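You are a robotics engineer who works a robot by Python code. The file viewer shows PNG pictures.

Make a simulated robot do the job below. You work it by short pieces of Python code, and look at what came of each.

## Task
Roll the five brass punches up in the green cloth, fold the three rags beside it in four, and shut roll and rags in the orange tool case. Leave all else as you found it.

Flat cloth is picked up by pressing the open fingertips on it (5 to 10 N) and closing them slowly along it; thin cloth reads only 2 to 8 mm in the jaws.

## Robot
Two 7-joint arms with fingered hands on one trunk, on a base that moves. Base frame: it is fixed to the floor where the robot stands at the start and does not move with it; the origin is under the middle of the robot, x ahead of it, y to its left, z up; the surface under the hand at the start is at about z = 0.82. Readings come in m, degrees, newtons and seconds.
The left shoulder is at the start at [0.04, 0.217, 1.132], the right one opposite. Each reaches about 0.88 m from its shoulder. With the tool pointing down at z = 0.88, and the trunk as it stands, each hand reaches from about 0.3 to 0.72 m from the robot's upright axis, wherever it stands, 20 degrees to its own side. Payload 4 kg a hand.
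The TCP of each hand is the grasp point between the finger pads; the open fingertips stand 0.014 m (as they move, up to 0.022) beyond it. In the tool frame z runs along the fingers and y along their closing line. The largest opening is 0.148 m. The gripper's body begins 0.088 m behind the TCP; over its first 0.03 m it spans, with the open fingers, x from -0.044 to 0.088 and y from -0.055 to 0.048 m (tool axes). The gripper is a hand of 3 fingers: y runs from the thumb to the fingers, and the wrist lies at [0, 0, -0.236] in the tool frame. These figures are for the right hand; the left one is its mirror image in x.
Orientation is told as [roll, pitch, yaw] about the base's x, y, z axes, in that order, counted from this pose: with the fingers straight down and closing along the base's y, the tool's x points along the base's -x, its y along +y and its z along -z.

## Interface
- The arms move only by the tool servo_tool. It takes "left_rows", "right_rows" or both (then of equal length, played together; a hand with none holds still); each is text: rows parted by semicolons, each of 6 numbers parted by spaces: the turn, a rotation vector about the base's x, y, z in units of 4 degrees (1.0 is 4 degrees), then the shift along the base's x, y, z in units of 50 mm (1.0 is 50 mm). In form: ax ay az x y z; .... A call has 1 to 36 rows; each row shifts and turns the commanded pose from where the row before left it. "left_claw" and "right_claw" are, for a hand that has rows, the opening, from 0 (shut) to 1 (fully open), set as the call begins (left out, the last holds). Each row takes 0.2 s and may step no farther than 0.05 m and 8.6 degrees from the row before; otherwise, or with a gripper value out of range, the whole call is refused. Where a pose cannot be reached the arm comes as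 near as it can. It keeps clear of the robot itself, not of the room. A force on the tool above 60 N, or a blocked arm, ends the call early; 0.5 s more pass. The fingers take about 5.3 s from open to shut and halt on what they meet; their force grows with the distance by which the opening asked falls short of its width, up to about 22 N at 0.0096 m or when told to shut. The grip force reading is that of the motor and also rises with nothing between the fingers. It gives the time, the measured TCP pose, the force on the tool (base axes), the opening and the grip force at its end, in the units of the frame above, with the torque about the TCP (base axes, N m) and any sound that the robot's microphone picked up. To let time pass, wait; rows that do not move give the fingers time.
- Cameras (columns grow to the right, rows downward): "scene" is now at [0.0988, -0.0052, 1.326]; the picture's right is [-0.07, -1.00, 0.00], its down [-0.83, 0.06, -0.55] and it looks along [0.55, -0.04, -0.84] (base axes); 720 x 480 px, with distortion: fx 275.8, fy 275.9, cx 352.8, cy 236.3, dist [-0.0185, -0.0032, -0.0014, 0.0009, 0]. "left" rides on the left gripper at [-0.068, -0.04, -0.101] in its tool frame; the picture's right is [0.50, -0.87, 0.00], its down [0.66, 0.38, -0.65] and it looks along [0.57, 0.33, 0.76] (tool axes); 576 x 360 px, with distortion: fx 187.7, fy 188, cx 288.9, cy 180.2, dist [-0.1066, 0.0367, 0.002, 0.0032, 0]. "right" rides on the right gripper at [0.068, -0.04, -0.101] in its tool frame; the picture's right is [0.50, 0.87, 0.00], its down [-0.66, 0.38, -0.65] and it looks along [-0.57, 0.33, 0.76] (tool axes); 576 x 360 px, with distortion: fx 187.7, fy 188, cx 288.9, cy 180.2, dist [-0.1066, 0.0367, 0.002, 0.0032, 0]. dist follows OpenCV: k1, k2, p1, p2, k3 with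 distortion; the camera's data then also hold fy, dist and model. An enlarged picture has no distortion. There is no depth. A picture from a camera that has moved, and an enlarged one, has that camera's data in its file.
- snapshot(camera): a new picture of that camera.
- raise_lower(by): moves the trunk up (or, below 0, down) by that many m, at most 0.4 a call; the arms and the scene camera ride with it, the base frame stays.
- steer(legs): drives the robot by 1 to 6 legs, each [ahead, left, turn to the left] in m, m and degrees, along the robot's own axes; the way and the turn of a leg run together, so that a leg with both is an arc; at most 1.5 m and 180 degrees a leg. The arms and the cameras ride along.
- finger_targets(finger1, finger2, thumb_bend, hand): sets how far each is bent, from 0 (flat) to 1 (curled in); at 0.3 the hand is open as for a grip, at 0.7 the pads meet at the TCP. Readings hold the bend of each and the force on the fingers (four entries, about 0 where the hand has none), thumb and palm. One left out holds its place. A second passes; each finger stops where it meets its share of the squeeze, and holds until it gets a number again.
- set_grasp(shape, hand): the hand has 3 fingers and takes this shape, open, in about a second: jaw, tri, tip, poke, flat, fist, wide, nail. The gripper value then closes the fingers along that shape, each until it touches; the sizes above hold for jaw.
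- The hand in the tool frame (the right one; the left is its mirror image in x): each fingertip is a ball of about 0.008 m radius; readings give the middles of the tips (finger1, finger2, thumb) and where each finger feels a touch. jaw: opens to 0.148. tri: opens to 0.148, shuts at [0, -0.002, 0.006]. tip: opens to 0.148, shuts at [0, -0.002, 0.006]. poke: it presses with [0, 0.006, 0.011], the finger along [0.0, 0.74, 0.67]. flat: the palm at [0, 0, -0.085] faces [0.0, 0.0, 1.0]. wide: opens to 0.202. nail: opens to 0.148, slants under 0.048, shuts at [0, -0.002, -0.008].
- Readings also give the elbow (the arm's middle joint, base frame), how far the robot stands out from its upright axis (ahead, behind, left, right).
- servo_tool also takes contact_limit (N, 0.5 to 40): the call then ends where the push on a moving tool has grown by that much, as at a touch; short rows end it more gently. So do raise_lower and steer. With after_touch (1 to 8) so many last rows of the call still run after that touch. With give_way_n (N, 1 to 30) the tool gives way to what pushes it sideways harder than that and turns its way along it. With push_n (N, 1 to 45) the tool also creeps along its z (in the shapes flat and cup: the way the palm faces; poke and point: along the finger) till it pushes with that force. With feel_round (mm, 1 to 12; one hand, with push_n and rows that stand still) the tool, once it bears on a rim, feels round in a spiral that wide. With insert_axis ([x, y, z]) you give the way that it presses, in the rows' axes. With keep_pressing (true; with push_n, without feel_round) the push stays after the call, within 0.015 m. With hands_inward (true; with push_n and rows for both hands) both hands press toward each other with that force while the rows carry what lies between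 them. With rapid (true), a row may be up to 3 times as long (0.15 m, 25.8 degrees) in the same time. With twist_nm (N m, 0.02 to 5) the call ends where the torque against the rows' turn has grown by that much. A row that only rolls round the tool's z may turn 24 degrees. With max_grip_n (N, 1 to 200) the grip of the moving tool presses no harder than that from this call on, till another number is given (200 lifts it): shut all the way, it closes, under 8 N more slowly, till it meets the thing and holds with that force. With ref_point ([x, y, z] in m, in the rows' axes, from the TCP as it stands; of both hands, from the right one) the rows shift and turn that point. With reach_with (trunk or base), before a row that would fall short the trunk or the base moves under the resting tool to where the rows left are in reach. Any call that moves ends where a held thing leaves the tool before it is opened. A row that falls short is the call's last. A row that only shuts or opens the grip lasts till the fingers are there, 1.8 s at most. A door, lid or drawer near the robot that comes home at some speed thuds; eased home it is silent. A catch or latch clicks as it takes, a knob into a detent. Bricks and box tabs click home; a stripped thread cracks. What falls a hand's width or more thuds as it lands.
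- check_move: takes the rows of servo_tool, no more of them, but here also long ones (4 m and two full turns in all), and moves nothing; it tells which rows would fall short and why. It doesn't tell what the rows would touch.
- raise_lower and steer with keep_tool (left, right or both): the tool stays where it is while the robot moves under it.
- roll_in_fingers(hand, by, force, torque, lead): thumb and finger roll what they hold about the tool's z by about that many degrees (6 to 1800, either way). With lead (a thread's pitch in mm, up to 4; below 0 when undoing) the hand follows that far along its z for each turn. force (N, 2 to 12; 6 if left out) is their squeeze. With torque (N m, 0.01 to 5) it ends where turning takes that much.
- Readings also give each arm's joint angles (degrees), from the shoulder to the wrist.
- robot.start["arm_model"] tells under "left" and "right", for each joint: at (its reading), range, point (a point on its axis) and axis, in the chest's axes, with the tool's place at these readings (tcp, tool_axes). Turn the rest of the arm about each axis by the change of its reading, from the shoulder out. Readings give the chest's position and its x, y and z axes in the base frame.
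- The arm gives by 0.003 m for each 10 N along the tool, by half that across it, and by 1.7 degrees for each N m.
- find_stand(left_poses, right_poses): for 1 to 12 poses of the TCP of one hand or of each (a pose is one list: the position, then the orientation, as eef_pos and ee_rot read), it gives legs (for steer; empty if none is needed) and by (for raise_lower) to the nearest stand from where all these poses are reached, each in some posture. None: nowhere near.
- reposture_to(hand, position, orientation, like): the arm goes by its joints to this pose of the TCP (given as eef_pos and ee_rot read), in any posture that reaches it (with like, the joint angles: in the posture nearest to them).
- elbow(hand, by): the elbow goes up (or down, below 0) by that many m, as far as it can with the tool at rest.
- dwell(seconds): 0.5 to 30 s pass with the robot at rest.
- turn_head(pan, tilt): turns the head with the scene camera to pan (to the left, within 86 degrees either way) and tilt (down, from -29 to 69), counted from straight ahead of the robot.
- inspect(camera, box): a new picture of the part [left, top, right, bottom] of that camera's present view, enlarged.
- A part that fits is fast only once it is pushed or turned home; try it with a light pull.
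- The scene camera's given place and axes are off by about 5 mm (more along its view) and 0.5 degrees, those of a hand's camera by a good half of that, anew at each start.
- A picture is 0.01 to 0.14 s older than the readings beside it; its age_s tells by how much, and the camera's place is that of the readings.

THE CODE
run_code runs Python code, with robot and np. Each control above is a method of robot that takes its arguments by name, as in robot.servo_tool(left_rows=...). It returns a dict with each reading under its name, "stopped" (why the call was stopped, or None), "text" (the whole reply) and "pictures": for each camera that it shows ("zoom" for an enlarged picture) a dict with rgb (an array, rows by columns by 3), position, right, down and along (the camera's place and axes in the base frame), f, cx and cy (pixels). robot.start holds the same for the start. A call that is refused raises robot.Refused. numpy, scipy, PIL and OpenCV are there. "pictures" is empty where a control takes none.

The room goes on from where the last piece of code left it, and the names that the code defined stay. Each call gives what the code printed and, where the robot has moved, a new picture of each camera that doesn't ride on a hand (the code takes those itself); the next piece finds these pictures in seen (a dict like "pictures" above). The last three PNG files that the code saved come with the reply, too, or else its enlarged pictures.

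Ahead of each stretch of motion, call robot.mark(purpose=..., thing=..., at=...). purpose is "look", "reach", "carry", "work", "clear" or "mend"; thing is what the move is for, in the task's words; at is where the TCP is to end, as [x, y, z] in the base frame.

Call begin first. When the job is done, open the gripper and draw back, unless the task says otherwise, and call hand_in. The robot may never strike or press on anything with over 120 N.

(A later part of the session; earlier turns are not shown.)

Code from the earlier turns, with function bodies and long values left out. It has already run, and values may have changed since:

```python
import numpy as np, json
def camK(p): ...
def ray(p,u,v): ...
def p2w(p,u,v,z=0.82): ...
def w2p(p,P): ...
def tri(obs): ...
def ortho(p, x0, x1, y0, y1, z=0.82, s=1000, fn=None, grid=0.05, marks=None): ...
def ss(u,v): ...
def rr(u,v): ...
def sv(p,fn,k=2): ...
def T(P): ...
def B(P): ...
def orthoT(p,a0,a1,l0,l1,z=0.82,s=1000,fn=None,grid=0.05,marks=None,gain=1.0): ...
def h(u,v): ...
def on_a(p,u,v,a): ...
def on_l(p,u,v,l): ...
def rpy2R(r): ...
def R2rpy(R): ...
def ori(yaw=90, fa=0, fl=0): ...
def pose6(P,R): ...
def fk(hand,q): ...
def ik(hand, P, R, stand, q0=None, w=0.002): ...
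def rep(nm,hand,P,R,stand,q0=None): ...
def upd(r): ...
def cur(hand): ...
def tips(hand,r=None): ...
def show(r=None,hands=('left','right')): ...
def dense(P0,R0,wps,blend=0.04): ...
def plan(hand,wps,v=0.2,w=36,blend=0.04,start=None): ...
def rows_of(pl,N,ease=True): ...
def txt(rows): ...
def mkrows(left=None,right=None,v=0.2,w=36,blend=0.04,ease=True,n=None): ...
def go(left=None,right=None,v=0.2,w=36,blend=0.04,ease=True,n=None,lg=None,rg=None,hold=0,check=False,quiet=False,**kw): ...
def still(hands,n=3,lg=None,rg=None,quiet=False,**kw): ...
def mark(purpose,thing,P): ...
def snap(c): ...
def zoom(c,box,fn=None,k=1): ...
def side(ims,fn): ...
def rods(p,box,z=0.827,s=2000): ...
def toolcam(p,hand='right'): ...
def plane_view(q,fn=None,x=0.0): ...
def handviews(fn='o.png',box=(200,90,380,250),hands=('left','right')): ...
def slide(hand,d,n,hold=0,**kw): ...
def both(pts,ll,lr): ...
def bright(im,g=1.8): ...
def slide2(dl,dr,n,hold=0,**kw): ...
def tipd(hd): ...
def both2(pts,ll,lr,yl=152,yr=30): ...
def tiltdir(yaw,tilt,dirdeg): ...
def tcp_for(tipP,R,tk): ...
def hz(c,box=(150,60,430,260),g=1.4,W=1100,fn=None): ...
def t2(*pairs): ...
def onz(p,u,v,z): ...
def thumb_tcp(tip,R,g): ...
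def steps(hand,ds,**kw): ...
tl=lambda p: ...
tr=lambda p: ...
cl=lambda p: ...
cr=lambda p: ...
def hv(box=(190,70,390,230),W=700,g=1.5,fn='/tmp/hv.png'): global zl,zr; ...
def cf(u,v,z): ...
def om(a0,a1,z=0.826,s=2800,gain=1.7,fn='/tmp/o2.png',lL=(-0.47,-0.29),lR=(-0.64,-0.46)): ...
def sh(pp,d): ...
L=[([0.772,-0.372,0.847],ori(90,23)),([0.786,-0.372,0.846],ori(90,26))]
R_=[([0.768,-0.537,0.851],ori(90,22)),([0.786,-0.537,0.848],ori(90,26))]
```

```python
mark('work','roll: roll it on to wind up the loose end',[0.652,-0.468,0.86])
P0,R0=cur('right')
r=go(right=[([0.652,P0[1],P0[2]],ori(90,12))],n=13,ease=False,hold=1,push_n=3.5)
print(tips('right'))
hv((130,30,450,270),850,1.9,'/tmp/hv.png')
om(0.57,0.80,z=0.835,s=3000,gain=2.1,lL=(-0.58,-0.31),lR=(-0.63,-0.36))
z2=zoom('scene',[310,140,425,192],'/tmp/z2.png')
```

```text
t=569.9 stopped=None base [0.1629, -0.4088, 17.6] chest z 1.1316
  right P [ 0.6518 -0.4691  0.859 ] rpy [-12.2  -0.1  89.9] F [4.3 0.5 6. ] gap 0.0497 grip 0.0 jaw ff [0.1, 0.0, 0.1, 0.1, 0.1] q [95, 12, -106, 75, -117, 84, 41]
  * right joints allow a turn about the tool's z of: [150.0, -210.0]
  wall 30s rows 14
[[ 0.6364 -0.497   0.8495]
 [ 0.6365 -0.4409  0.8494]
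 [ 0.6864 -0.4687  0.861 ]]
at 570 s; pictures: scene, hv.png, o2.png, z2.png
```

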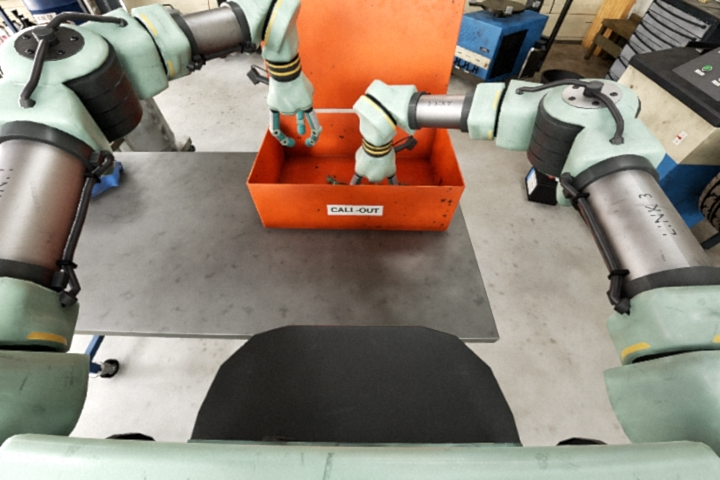

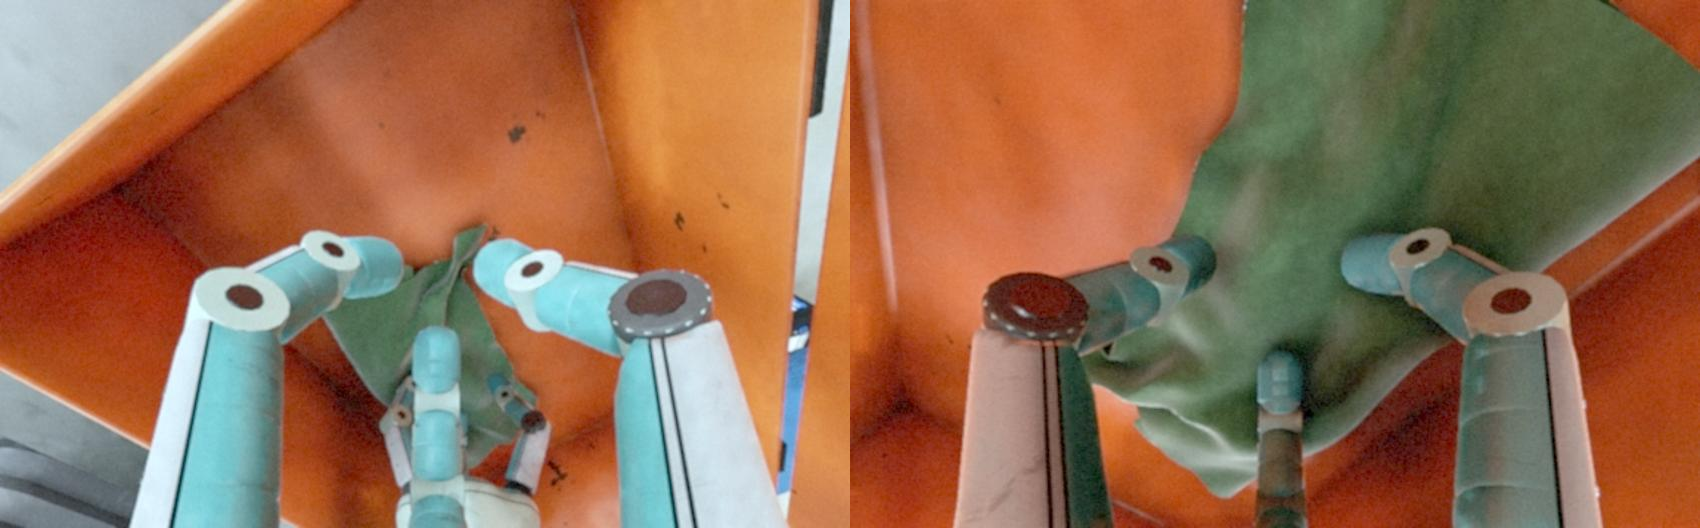

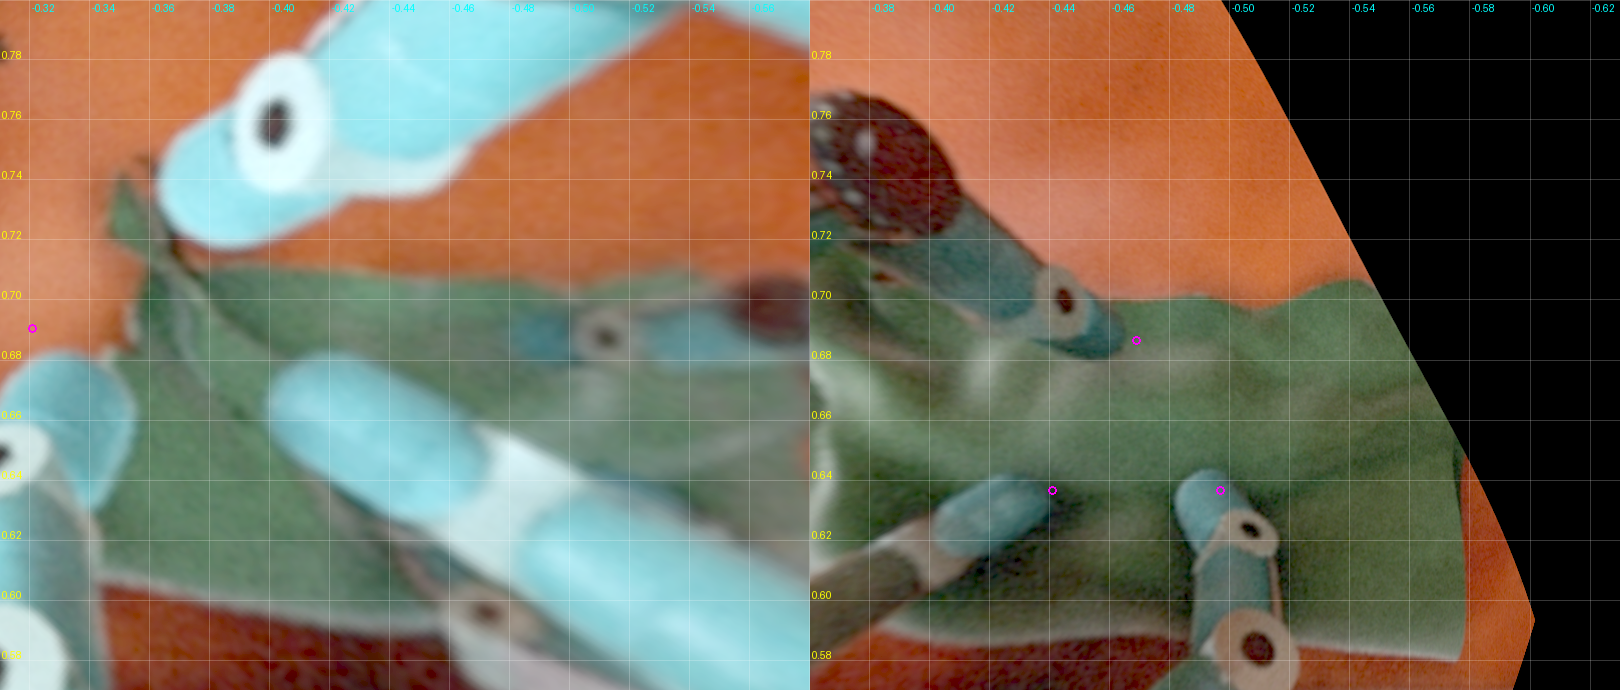

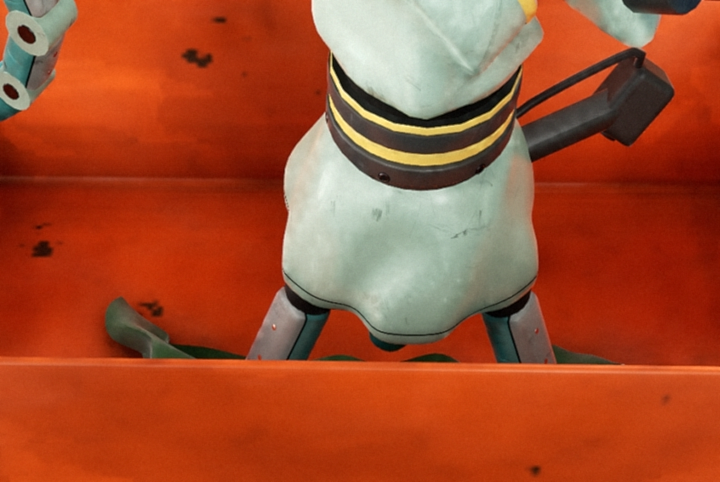

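```python
mark('work','roll: roll it on to wind up the loose end',[0.636,-0.468,0.86])
r=go(right=[([0.652,-0.469,0.872],ori(90,10)),([0.675,-0.469,0.873],ori(90,7)),([0.676,-0.469,0.865],ori(90,6))],v=0.07,w=14,blend=0.008,quiet=True)
r=slide('right',[0,0,-0.012],5,contact_limit=3)
print(tips('right'))
om(0.56,0.76,z=0.835,s=3000,gain=2.1,lL=(-0.58,-0.31),lR=(-0.63,-0.36),fn='/tmp/o1.png')
r=slide('right',[-0.038,0,0],10,hold=1,push_n=3.0)
print(tips('right'))
hv((130,30,450,270),850,1.9,'/tmp/hv.png')
om(0.56,0.76,z=0.835,s=3000,gain=2.1,lL=(-0.58,-0.31),lR=(-0.63,-0.36))
```

```text
t=573.5 stopped=stopped in row 4 (right hand): the force on the tool changed by as much as was asked; the commanded pose now lies on the row's line, as far along as the tool got base [0.1629, -0.4088, 17.6] chest z 1.1315
  right P [ 0.6758 -0.4685  0.8589] rpy [-5.6 -0.1 90.2] F [ 0.7 -0.4  0.6] gap 0.0499 grip 0.1 jaw ff [0.1, 0.1, 0.0, 0.0, 0.0] q [93, 6, -106, 56, -109, 89, 24]
  * right joints allow a turn about the tool's z of: [170.0, -190.0] | stopped in row 4 (right hand): the force on the tool changed by as much as was asked; the commanded pose now lies on the row's line, as far along as the tool got
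[[ 0.6602 -0.4967  0.8511]
 [ 0.6603 -0.4412  0.8517]
 [ 0.7104 -0.4679  0.8569]]
t=576.2 stopped=None base [0.1629, -0.4088, 17.6] chest z 1.1316
  right P [ 0.6384 -0.4685  0.8573] rpy [-5.7 -0.2 90.2] F [ 3.  -0.7  3.2] gap 0.0498 grip 0.0 jaw ff [0.0, 0.0, 0.0, 0.0, 0.0] q [94, 11, -106, 71, -112, 88, 34]
  * right joints allow a turn about the tool's z of: [160.0, -200.0]
[[ 0.624  -0.4962  0.85  ]
 [ 0.622  -0.4397  0.8494]
 [ 0.673  -0.4679  0.8553]]
at 576 s; pictures: scene, o1.png, hv.png, o2.png
```

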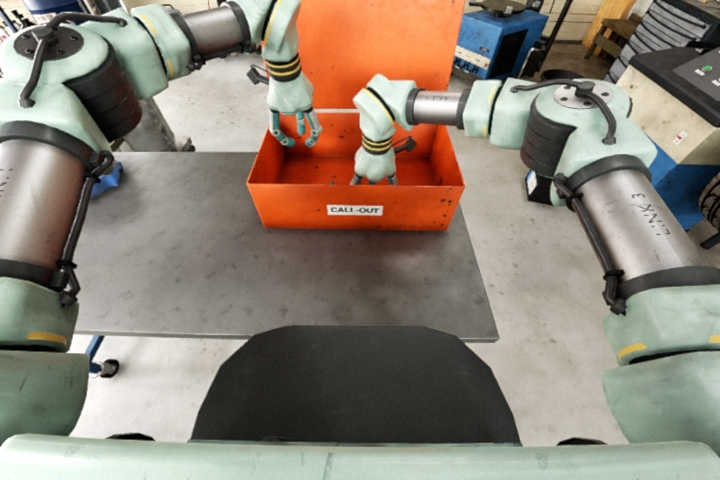

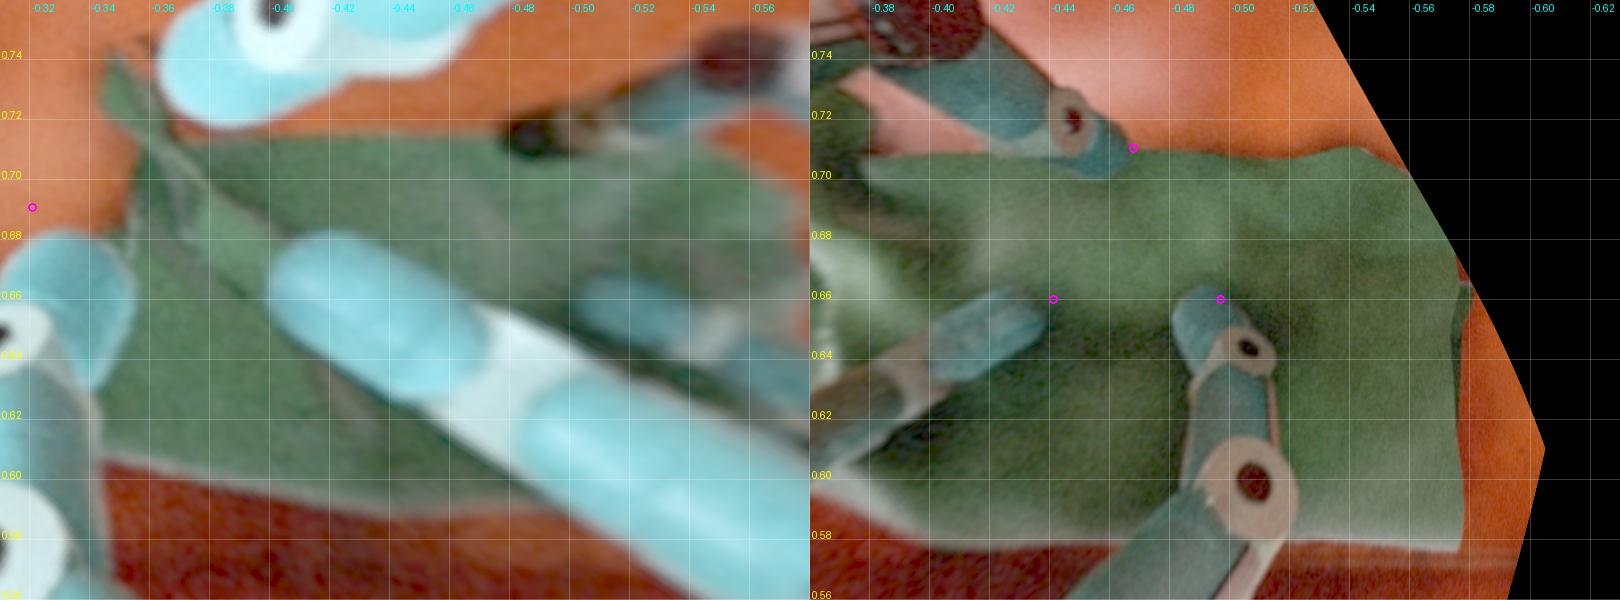

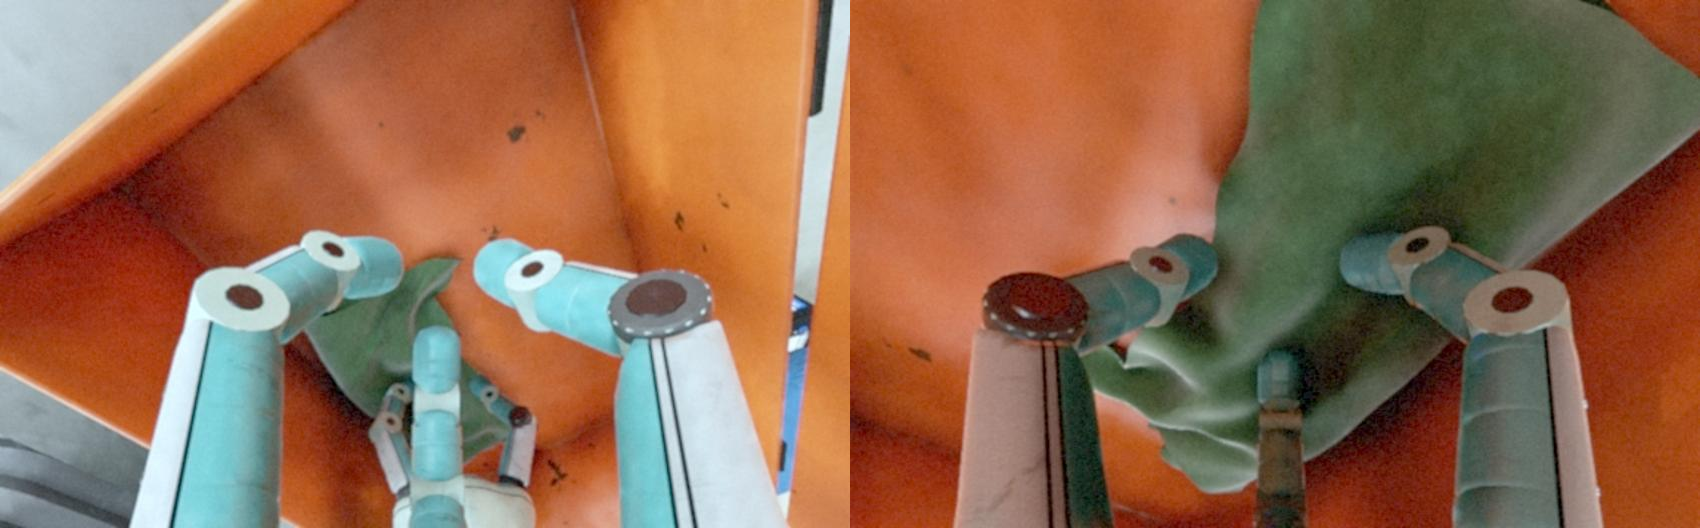

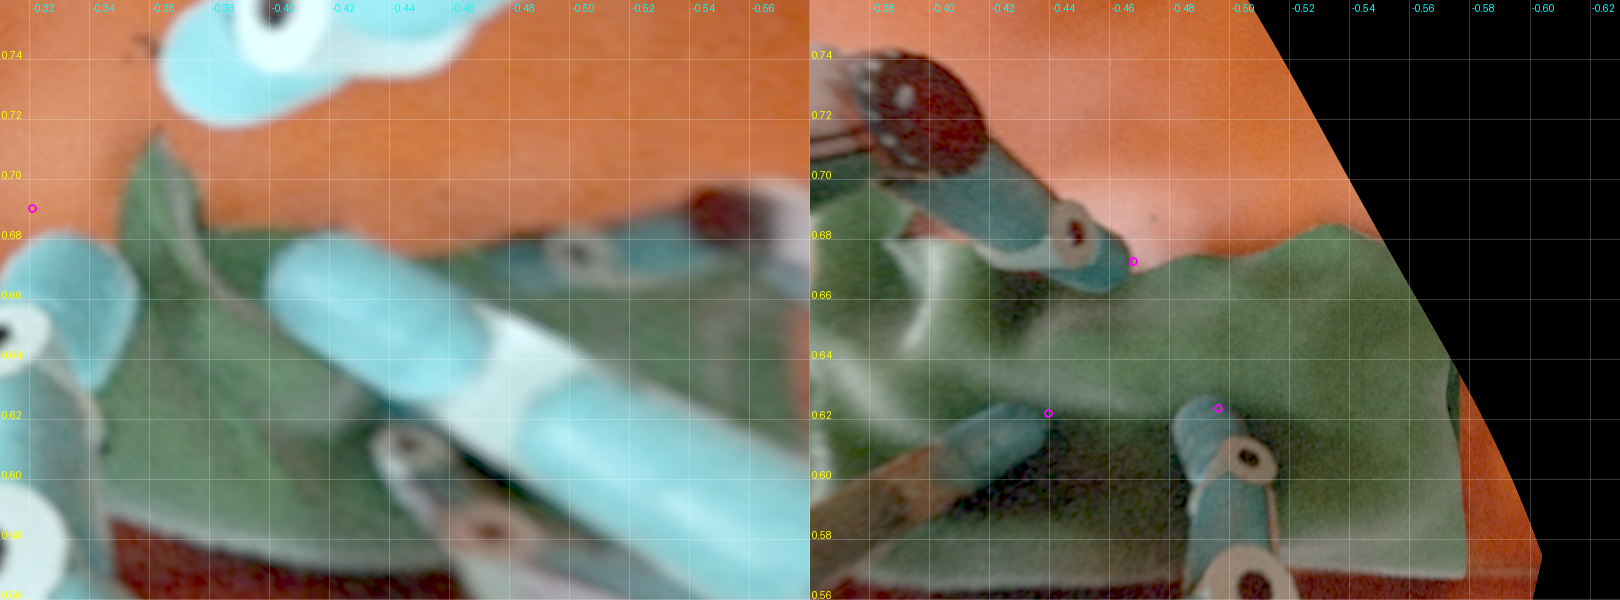

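```python
mark('clear','roll',[0.66,-0.50,1.0])
r=go(right=[([0.640,-0.47,0.89],ori(90,5)),([0.655,-0.50,0.955],ori(90,4))],v=0.15,w=20,hold=1)
hv((130,30,450,270),850,1.9,'/tmp/hv.png')
om(0.54,0.76,z=0.835,s=3000,gain=2.1,lL=(-0.58,-0.31),lR=(-0.63,-0.33))
```

```text
t=578.0 stopped=None base [0.1629, -0.4088, 17.6] chest z 1.1316
  right P [ 0.6547 -0.5007  0.9539] rpy [-3.8 -0.1 89.8] F [ 0.4 -0.2  0. ] gap 0.05 grip 0.0 jaw ff [0.0, 0.0, 0.0, 0.0, 0.0] q [104, 12, -106, 65, -105, 98, 21]
  * right joints allow a turn about the tool's z of: [160.0, -190.0]
  wall 6s rows 6
at 578 s; pictures: scene, hv.png, o2.png
```

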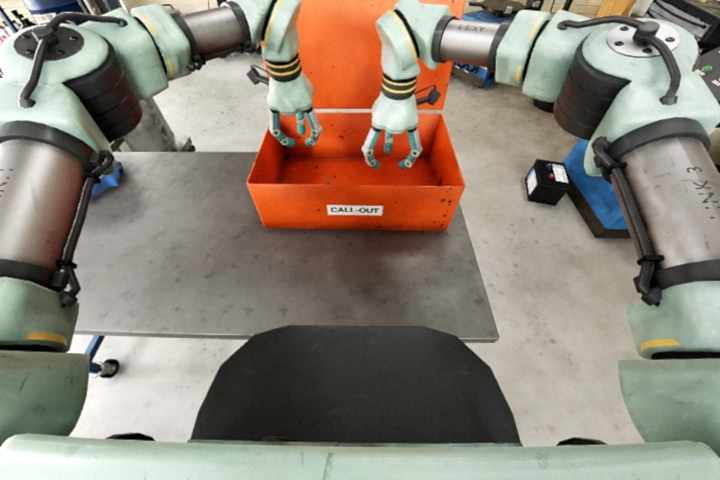

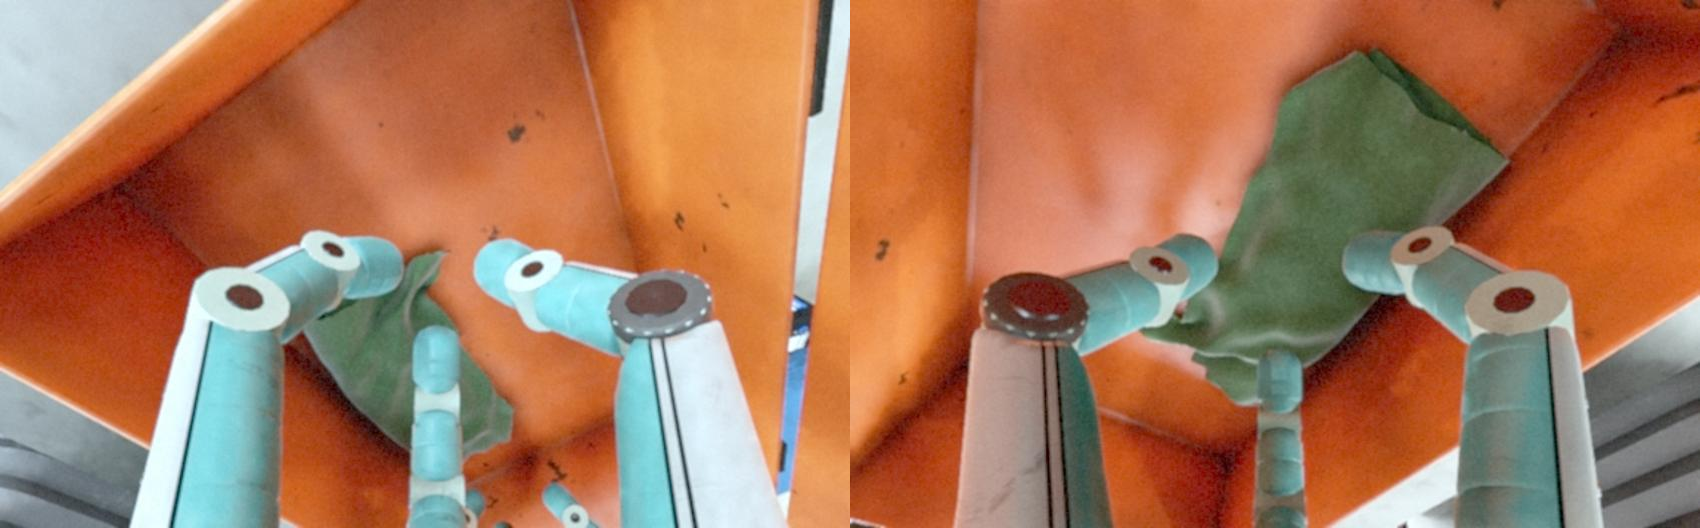

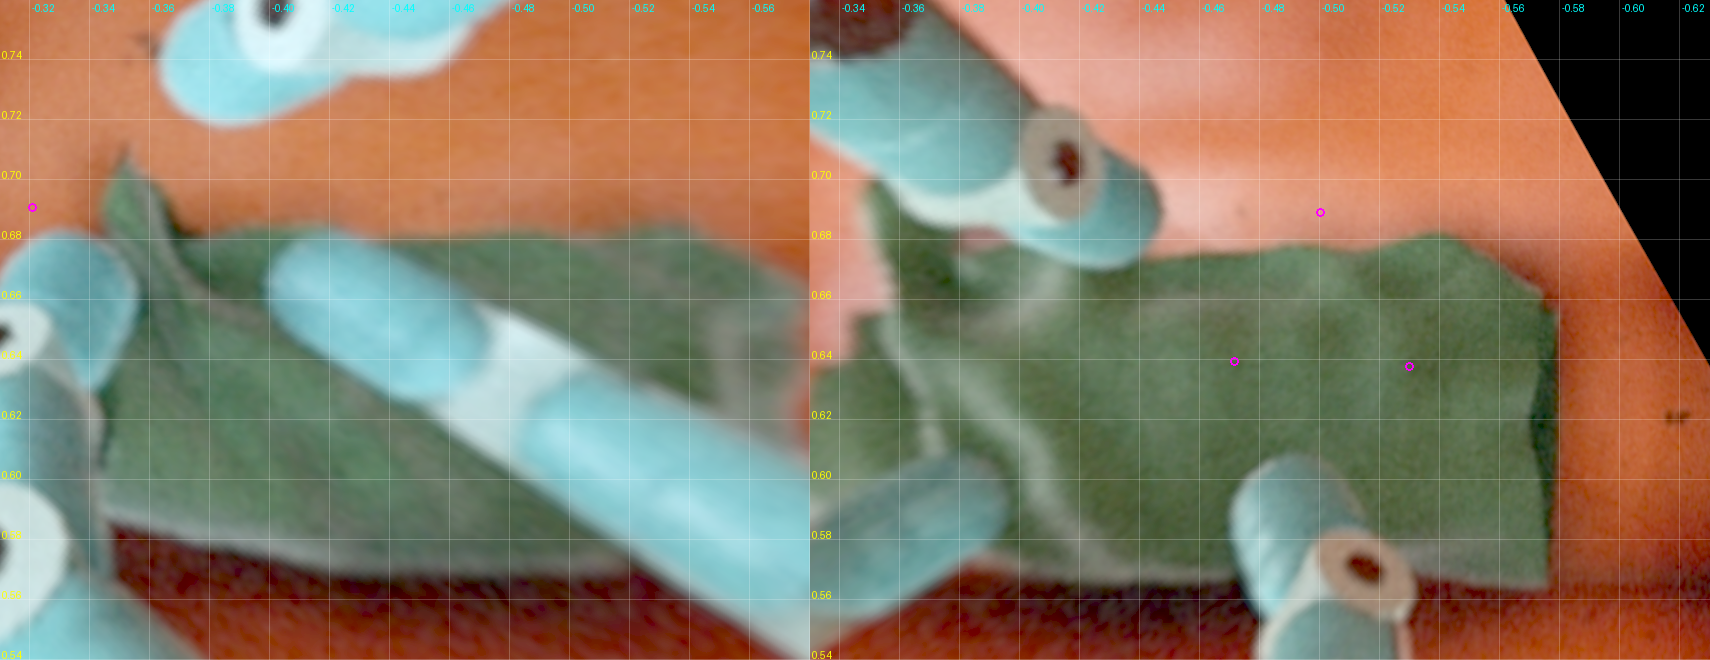

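```python
mark('clear','roll',[0.45,-0.66,1.03])
r=go(left=[([0.66,-0.27,1.03],ori(90,5)),([0.45,-0.13,1.03],ori(90,0))],right=[([0.64,-0.52,1.03],ori(90,2)),([0.45,-0.68,1.03],ori(90,0))],v=0.22,w=25,lg=0.042,rg=0.042)
mark('reach','rags',[0.45,0.37,1.03])
r=upd(robot.steer(legs=[[0.006,0.505,0]])); show(r)
print(T(np.r_[r['base'][:2],0]) if 'base' in r else [k for k in r])
p=snap('scene'); sv(p,'/tmp/s.png',2)
o=orthoT(p,0.28,0.88,-0.25,0.75,z=0.825,s=1500,fn='/tmp/o.png')
```

```text
t=580.5 stopped=None base [0.1629, -0.4088, 17.6] chest z 1.1316
  left P [ 0.4493 -0.1299  1.0301] rpy [-0.2  0.1 90.1] F [0.3 0.9 0.3] gap 0.039 grip 0.1 jaw ff [0.1, 0.1, 0.0, 0.0, 0.0] q [123, 58, -108, 115, -107, 113, 17]
  right P [ 0.4498 -0.6802  1.0299] rpy [-0.2  0.2 90. ] F [ 0.4 -0.2  0. ] gap 0.0428 grip 0.0 jaw ff [0.1, 0.1, 0.0, 0.0, 0.0] q [122, 52, -106, 118, -104, 109, 29]
  * left joints allow a turn about the tool's z of: [190.0, -160.0] | right joints allow a turn about the tool's z of: [170.0, -200.0]
  wall 2s rows 10
t=584.0 stopped=None base [0.0139, 0.0706, 17.5] chest z 1.1316
  left P [0.4493 0.3676 1.0299] rpy [-0.1  0.2 90.1] F [0.6 0.7 1.6] gap 0.039 grip 0.1 jaw ff [0.1, 0.2, 0.1, 0.0, 0.1] q [123, 58, -108, 115, -107, 113, 17]
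  right P [ 0.4499 -0.1825  1.0301] rpy [-0.2  0.3 90. ] F [ 0.4 -0.3 -0.1] gap 0.0428 grip 0.1 jaw ff [0.1, 0.0, 0.0, 0.0, 0.0] q [122, 52, -106, 118, -104, 109, 29]
['stopped', 'text', 'time_s', 'left_eef_pos', 'left_ee_rot', 'left_wrist_force', 'left_wrist_torque', 'left_finger_gap', 'left_grasp_force', 'left_shape', 'left_bend', 'left_finger forces', 'left_fingertips', 'left_joint angles', 'left_elbow', 'right_eef_pos', 'right_ee_rot', 'right_wrist_force', 'right_wrist_torque', 'right_finger_gap', 'right_grasp_force', 'right_shape', 'right_bend', 'right_finger forces', 'right_fingertips', 'right_joint angles', 'right_elbow', 'trunk travel left (down, up)', 'robot x, y, heading', 'stands out', 'chest position', 'chest axes', 'head pan, tilt', 'pictures']
at 584 s; pictures: scene, s.png, o.png
```

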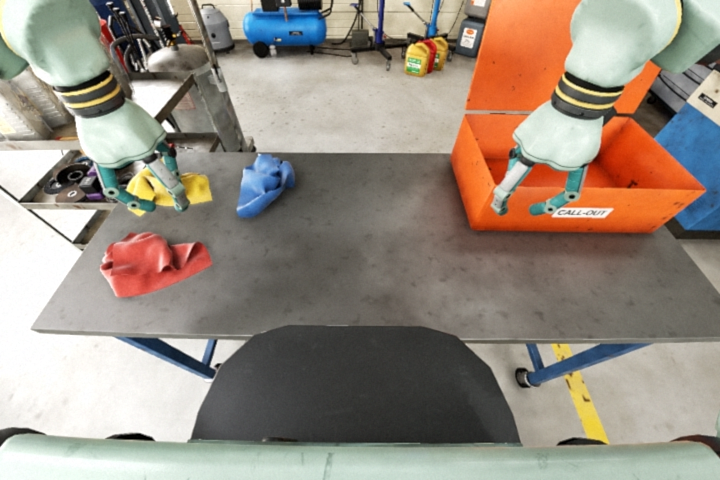

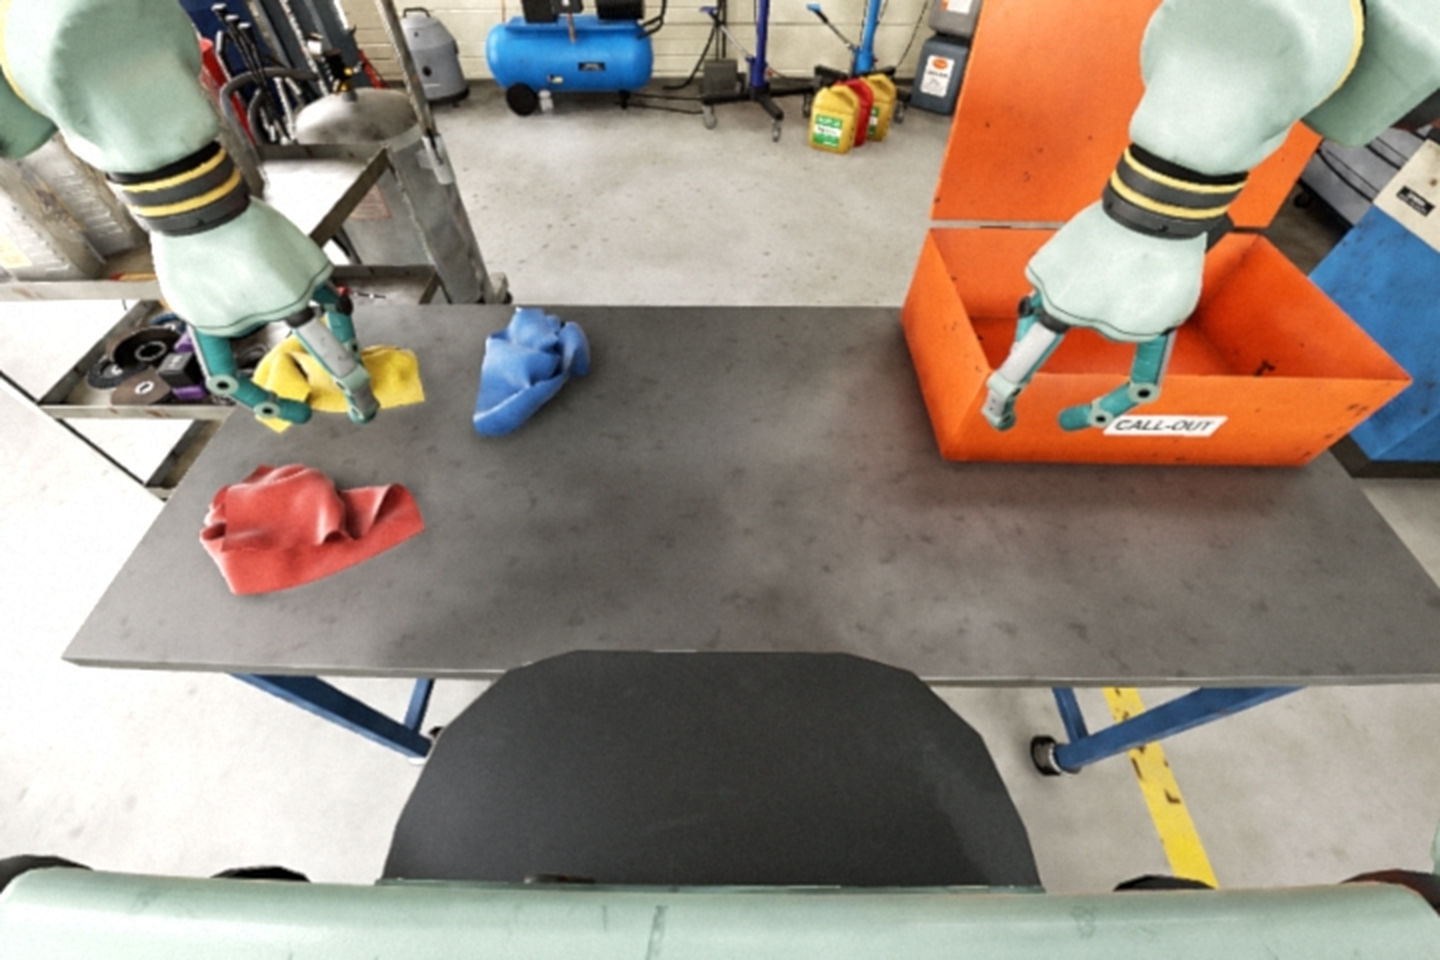

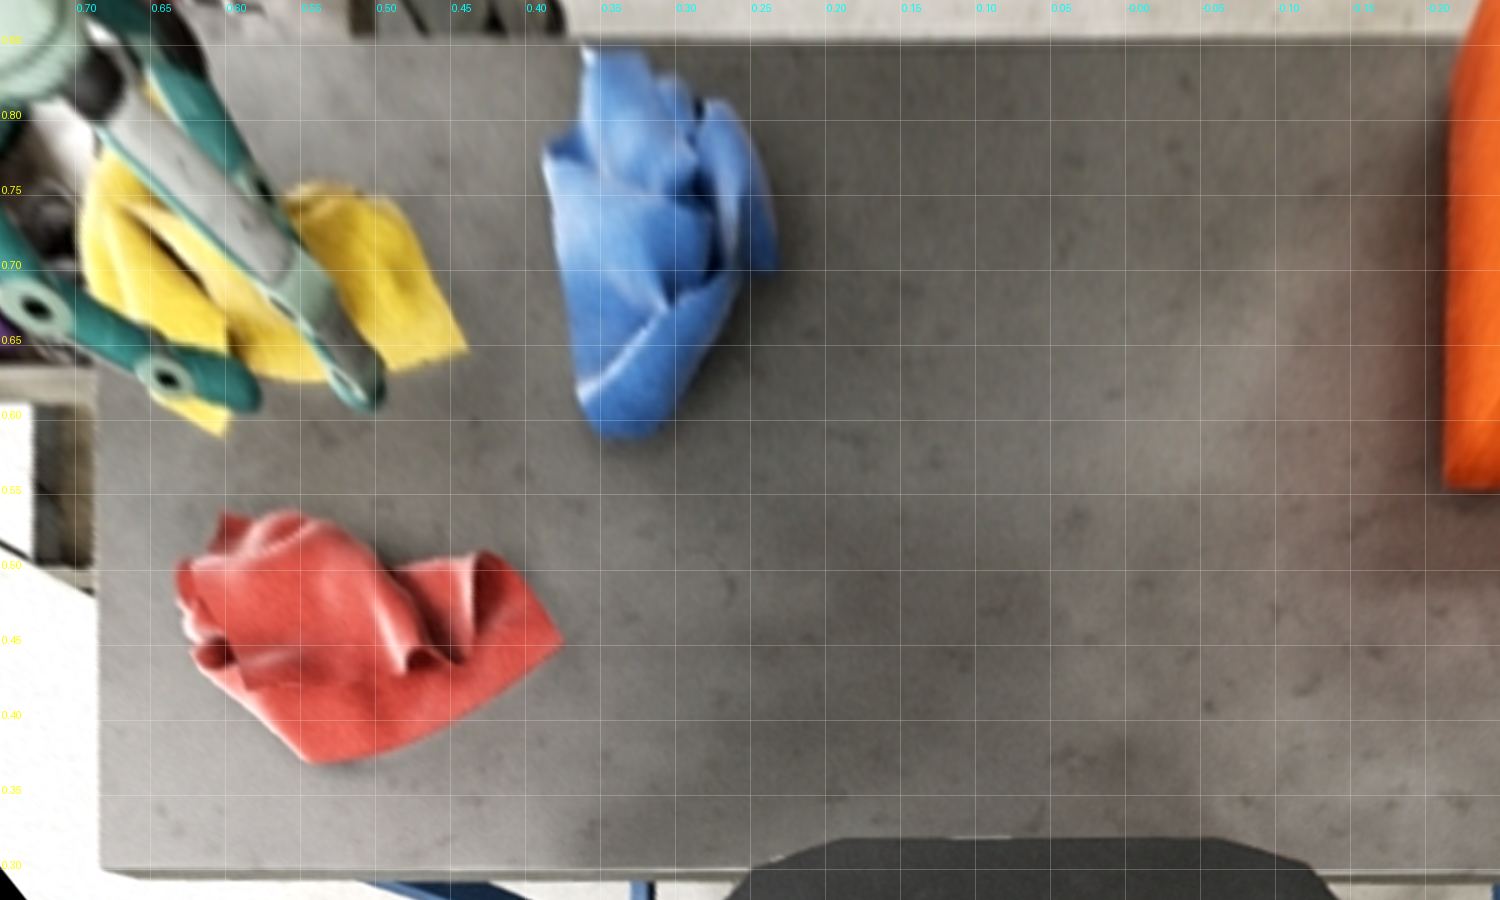

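```python
print('base',T(np.r_[r['robot x, y, heading'][:2],0]))
zr_=zoom('scene',[90,220,225,310],'/tmp/red.png',k=2)
zb_=zoom('scene',[215,145,320,225],'/tmp/blue.png',k=2)
pl=snap('left'); sv(pl,'/tmp/l.png',2)
```

```text
base [0.0337 0.0636 0.    ]
at 584 s; pictures: red.png, blue.png, l.png
```

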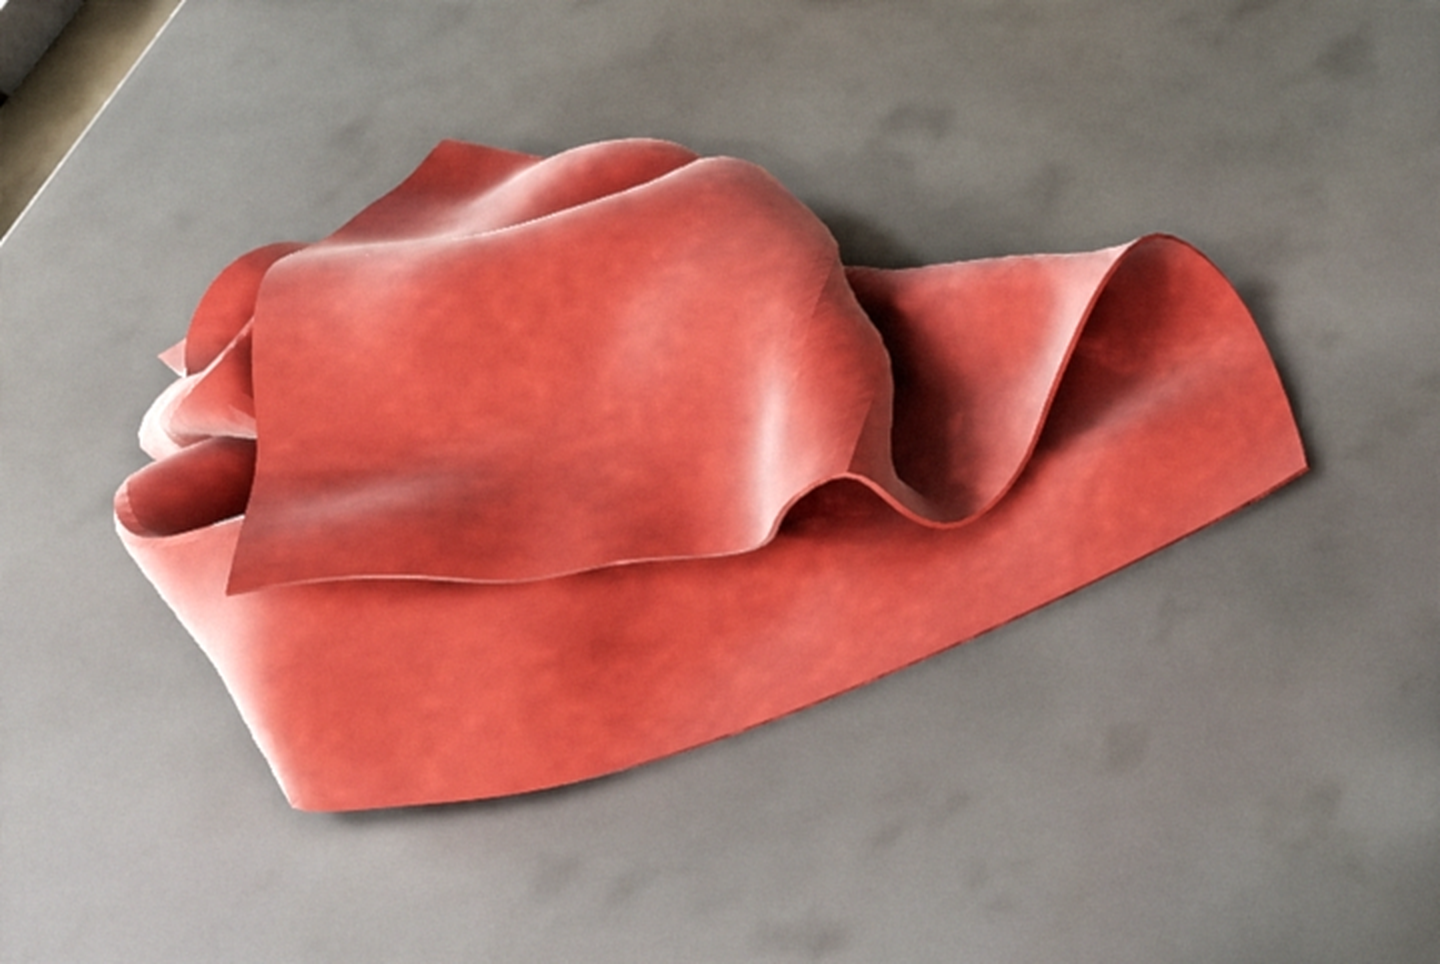

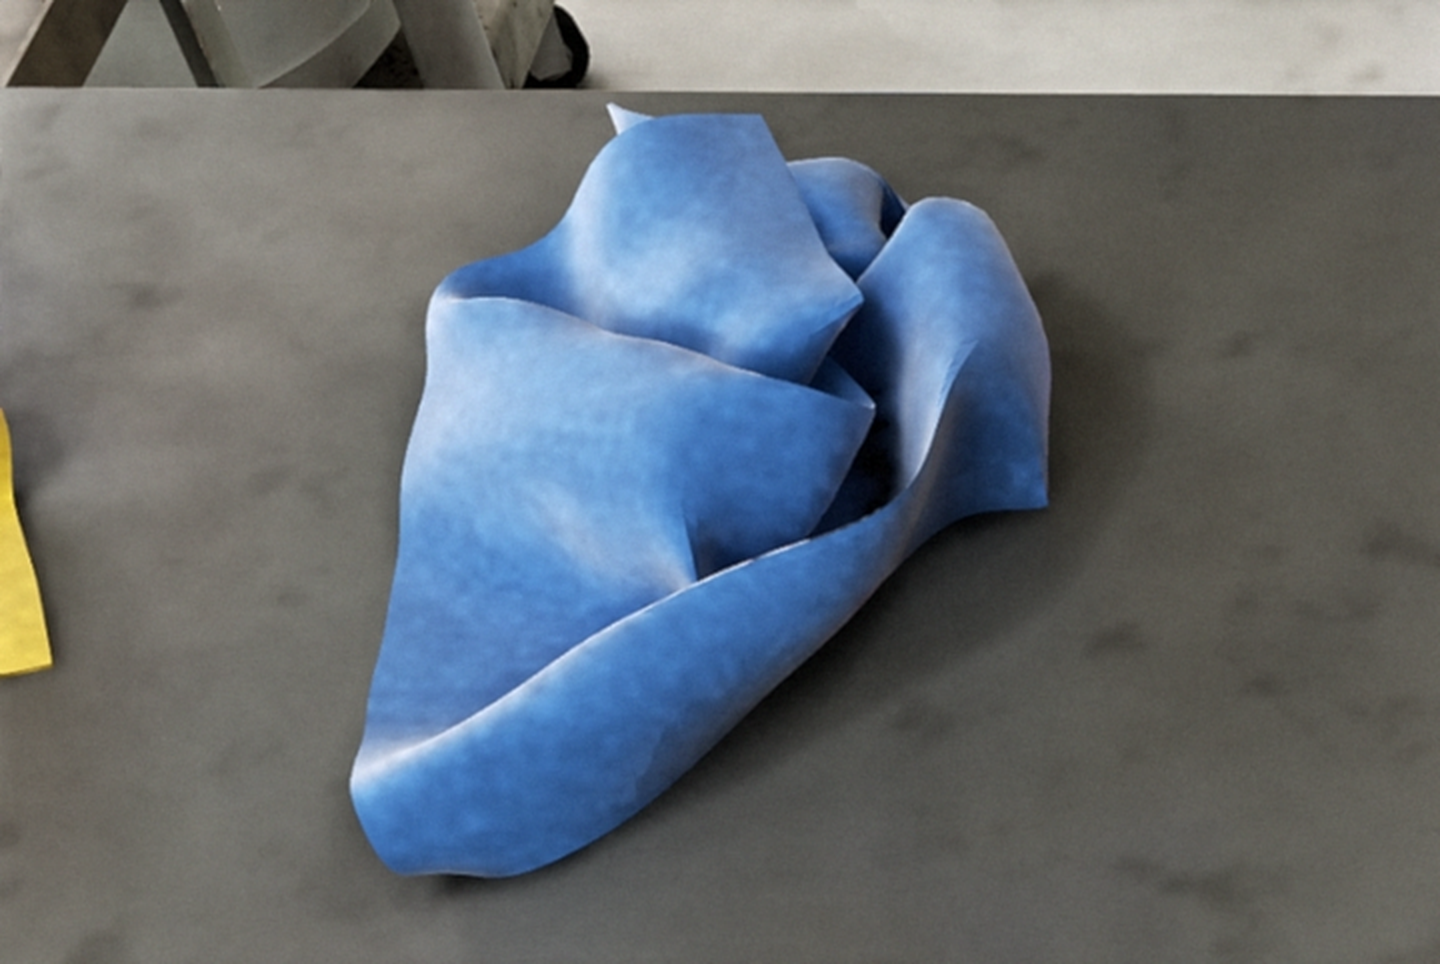

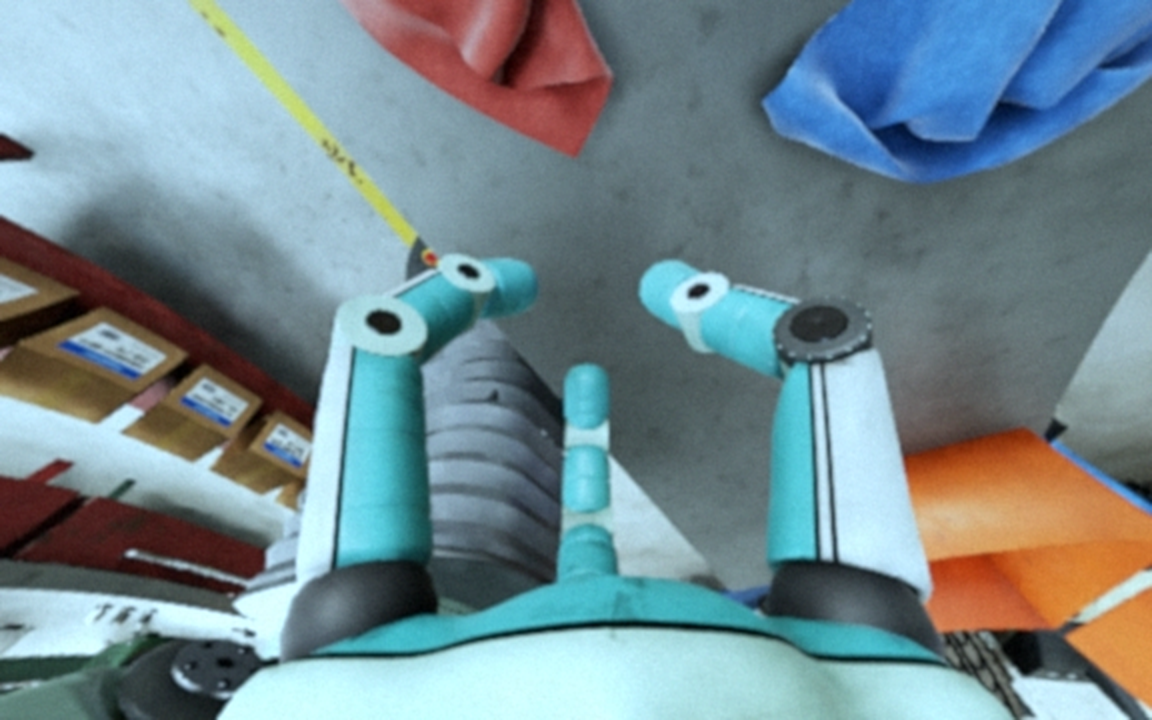

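```python
zr0=zr_
mark('reach','red rag',[0.45,0.555,1.03])
r=upd(robot.steer(legs=[[0.003,0.19,0]])); show(r); print('base',T(np.r_[r['robot x, y, heading'][:2],0]))
zr_=zoom('scene',[150,215,300,315],'/tmp/red.png',k=2)
pl=snap('left'); sv(pl,'/tmp/l.png',2)
```

```text
t=586.4 stopped=None base [-0.0332, 0.245, 17.6] chest z 1.1316
  left P [0.4494 0.5504 1.0304] rpy [-0.1  0.1 90.1] F [0.9 0.5 0.9] gap 0.039 grip 0.0 jaw ff [0.0, 0.0, 0.0, 0.0, 0.0] q [123, 58, -108, 115, -107, 113, 17]
  right P [0.4504 0.0002 1.0298] rpy [-0.2  0.2 90.1] F [ 0.5 -0.5 -0.1] gap 0.0428 grip 0.1 jaw ff [0.0, 0.1, 0.0, 0.0, 0.1] q [122, 52, -106, 118, -104, 109, 29]
base [0.039  0.2441 0.    ]
at 586 s; pictures: scene, red.png, l.png
```

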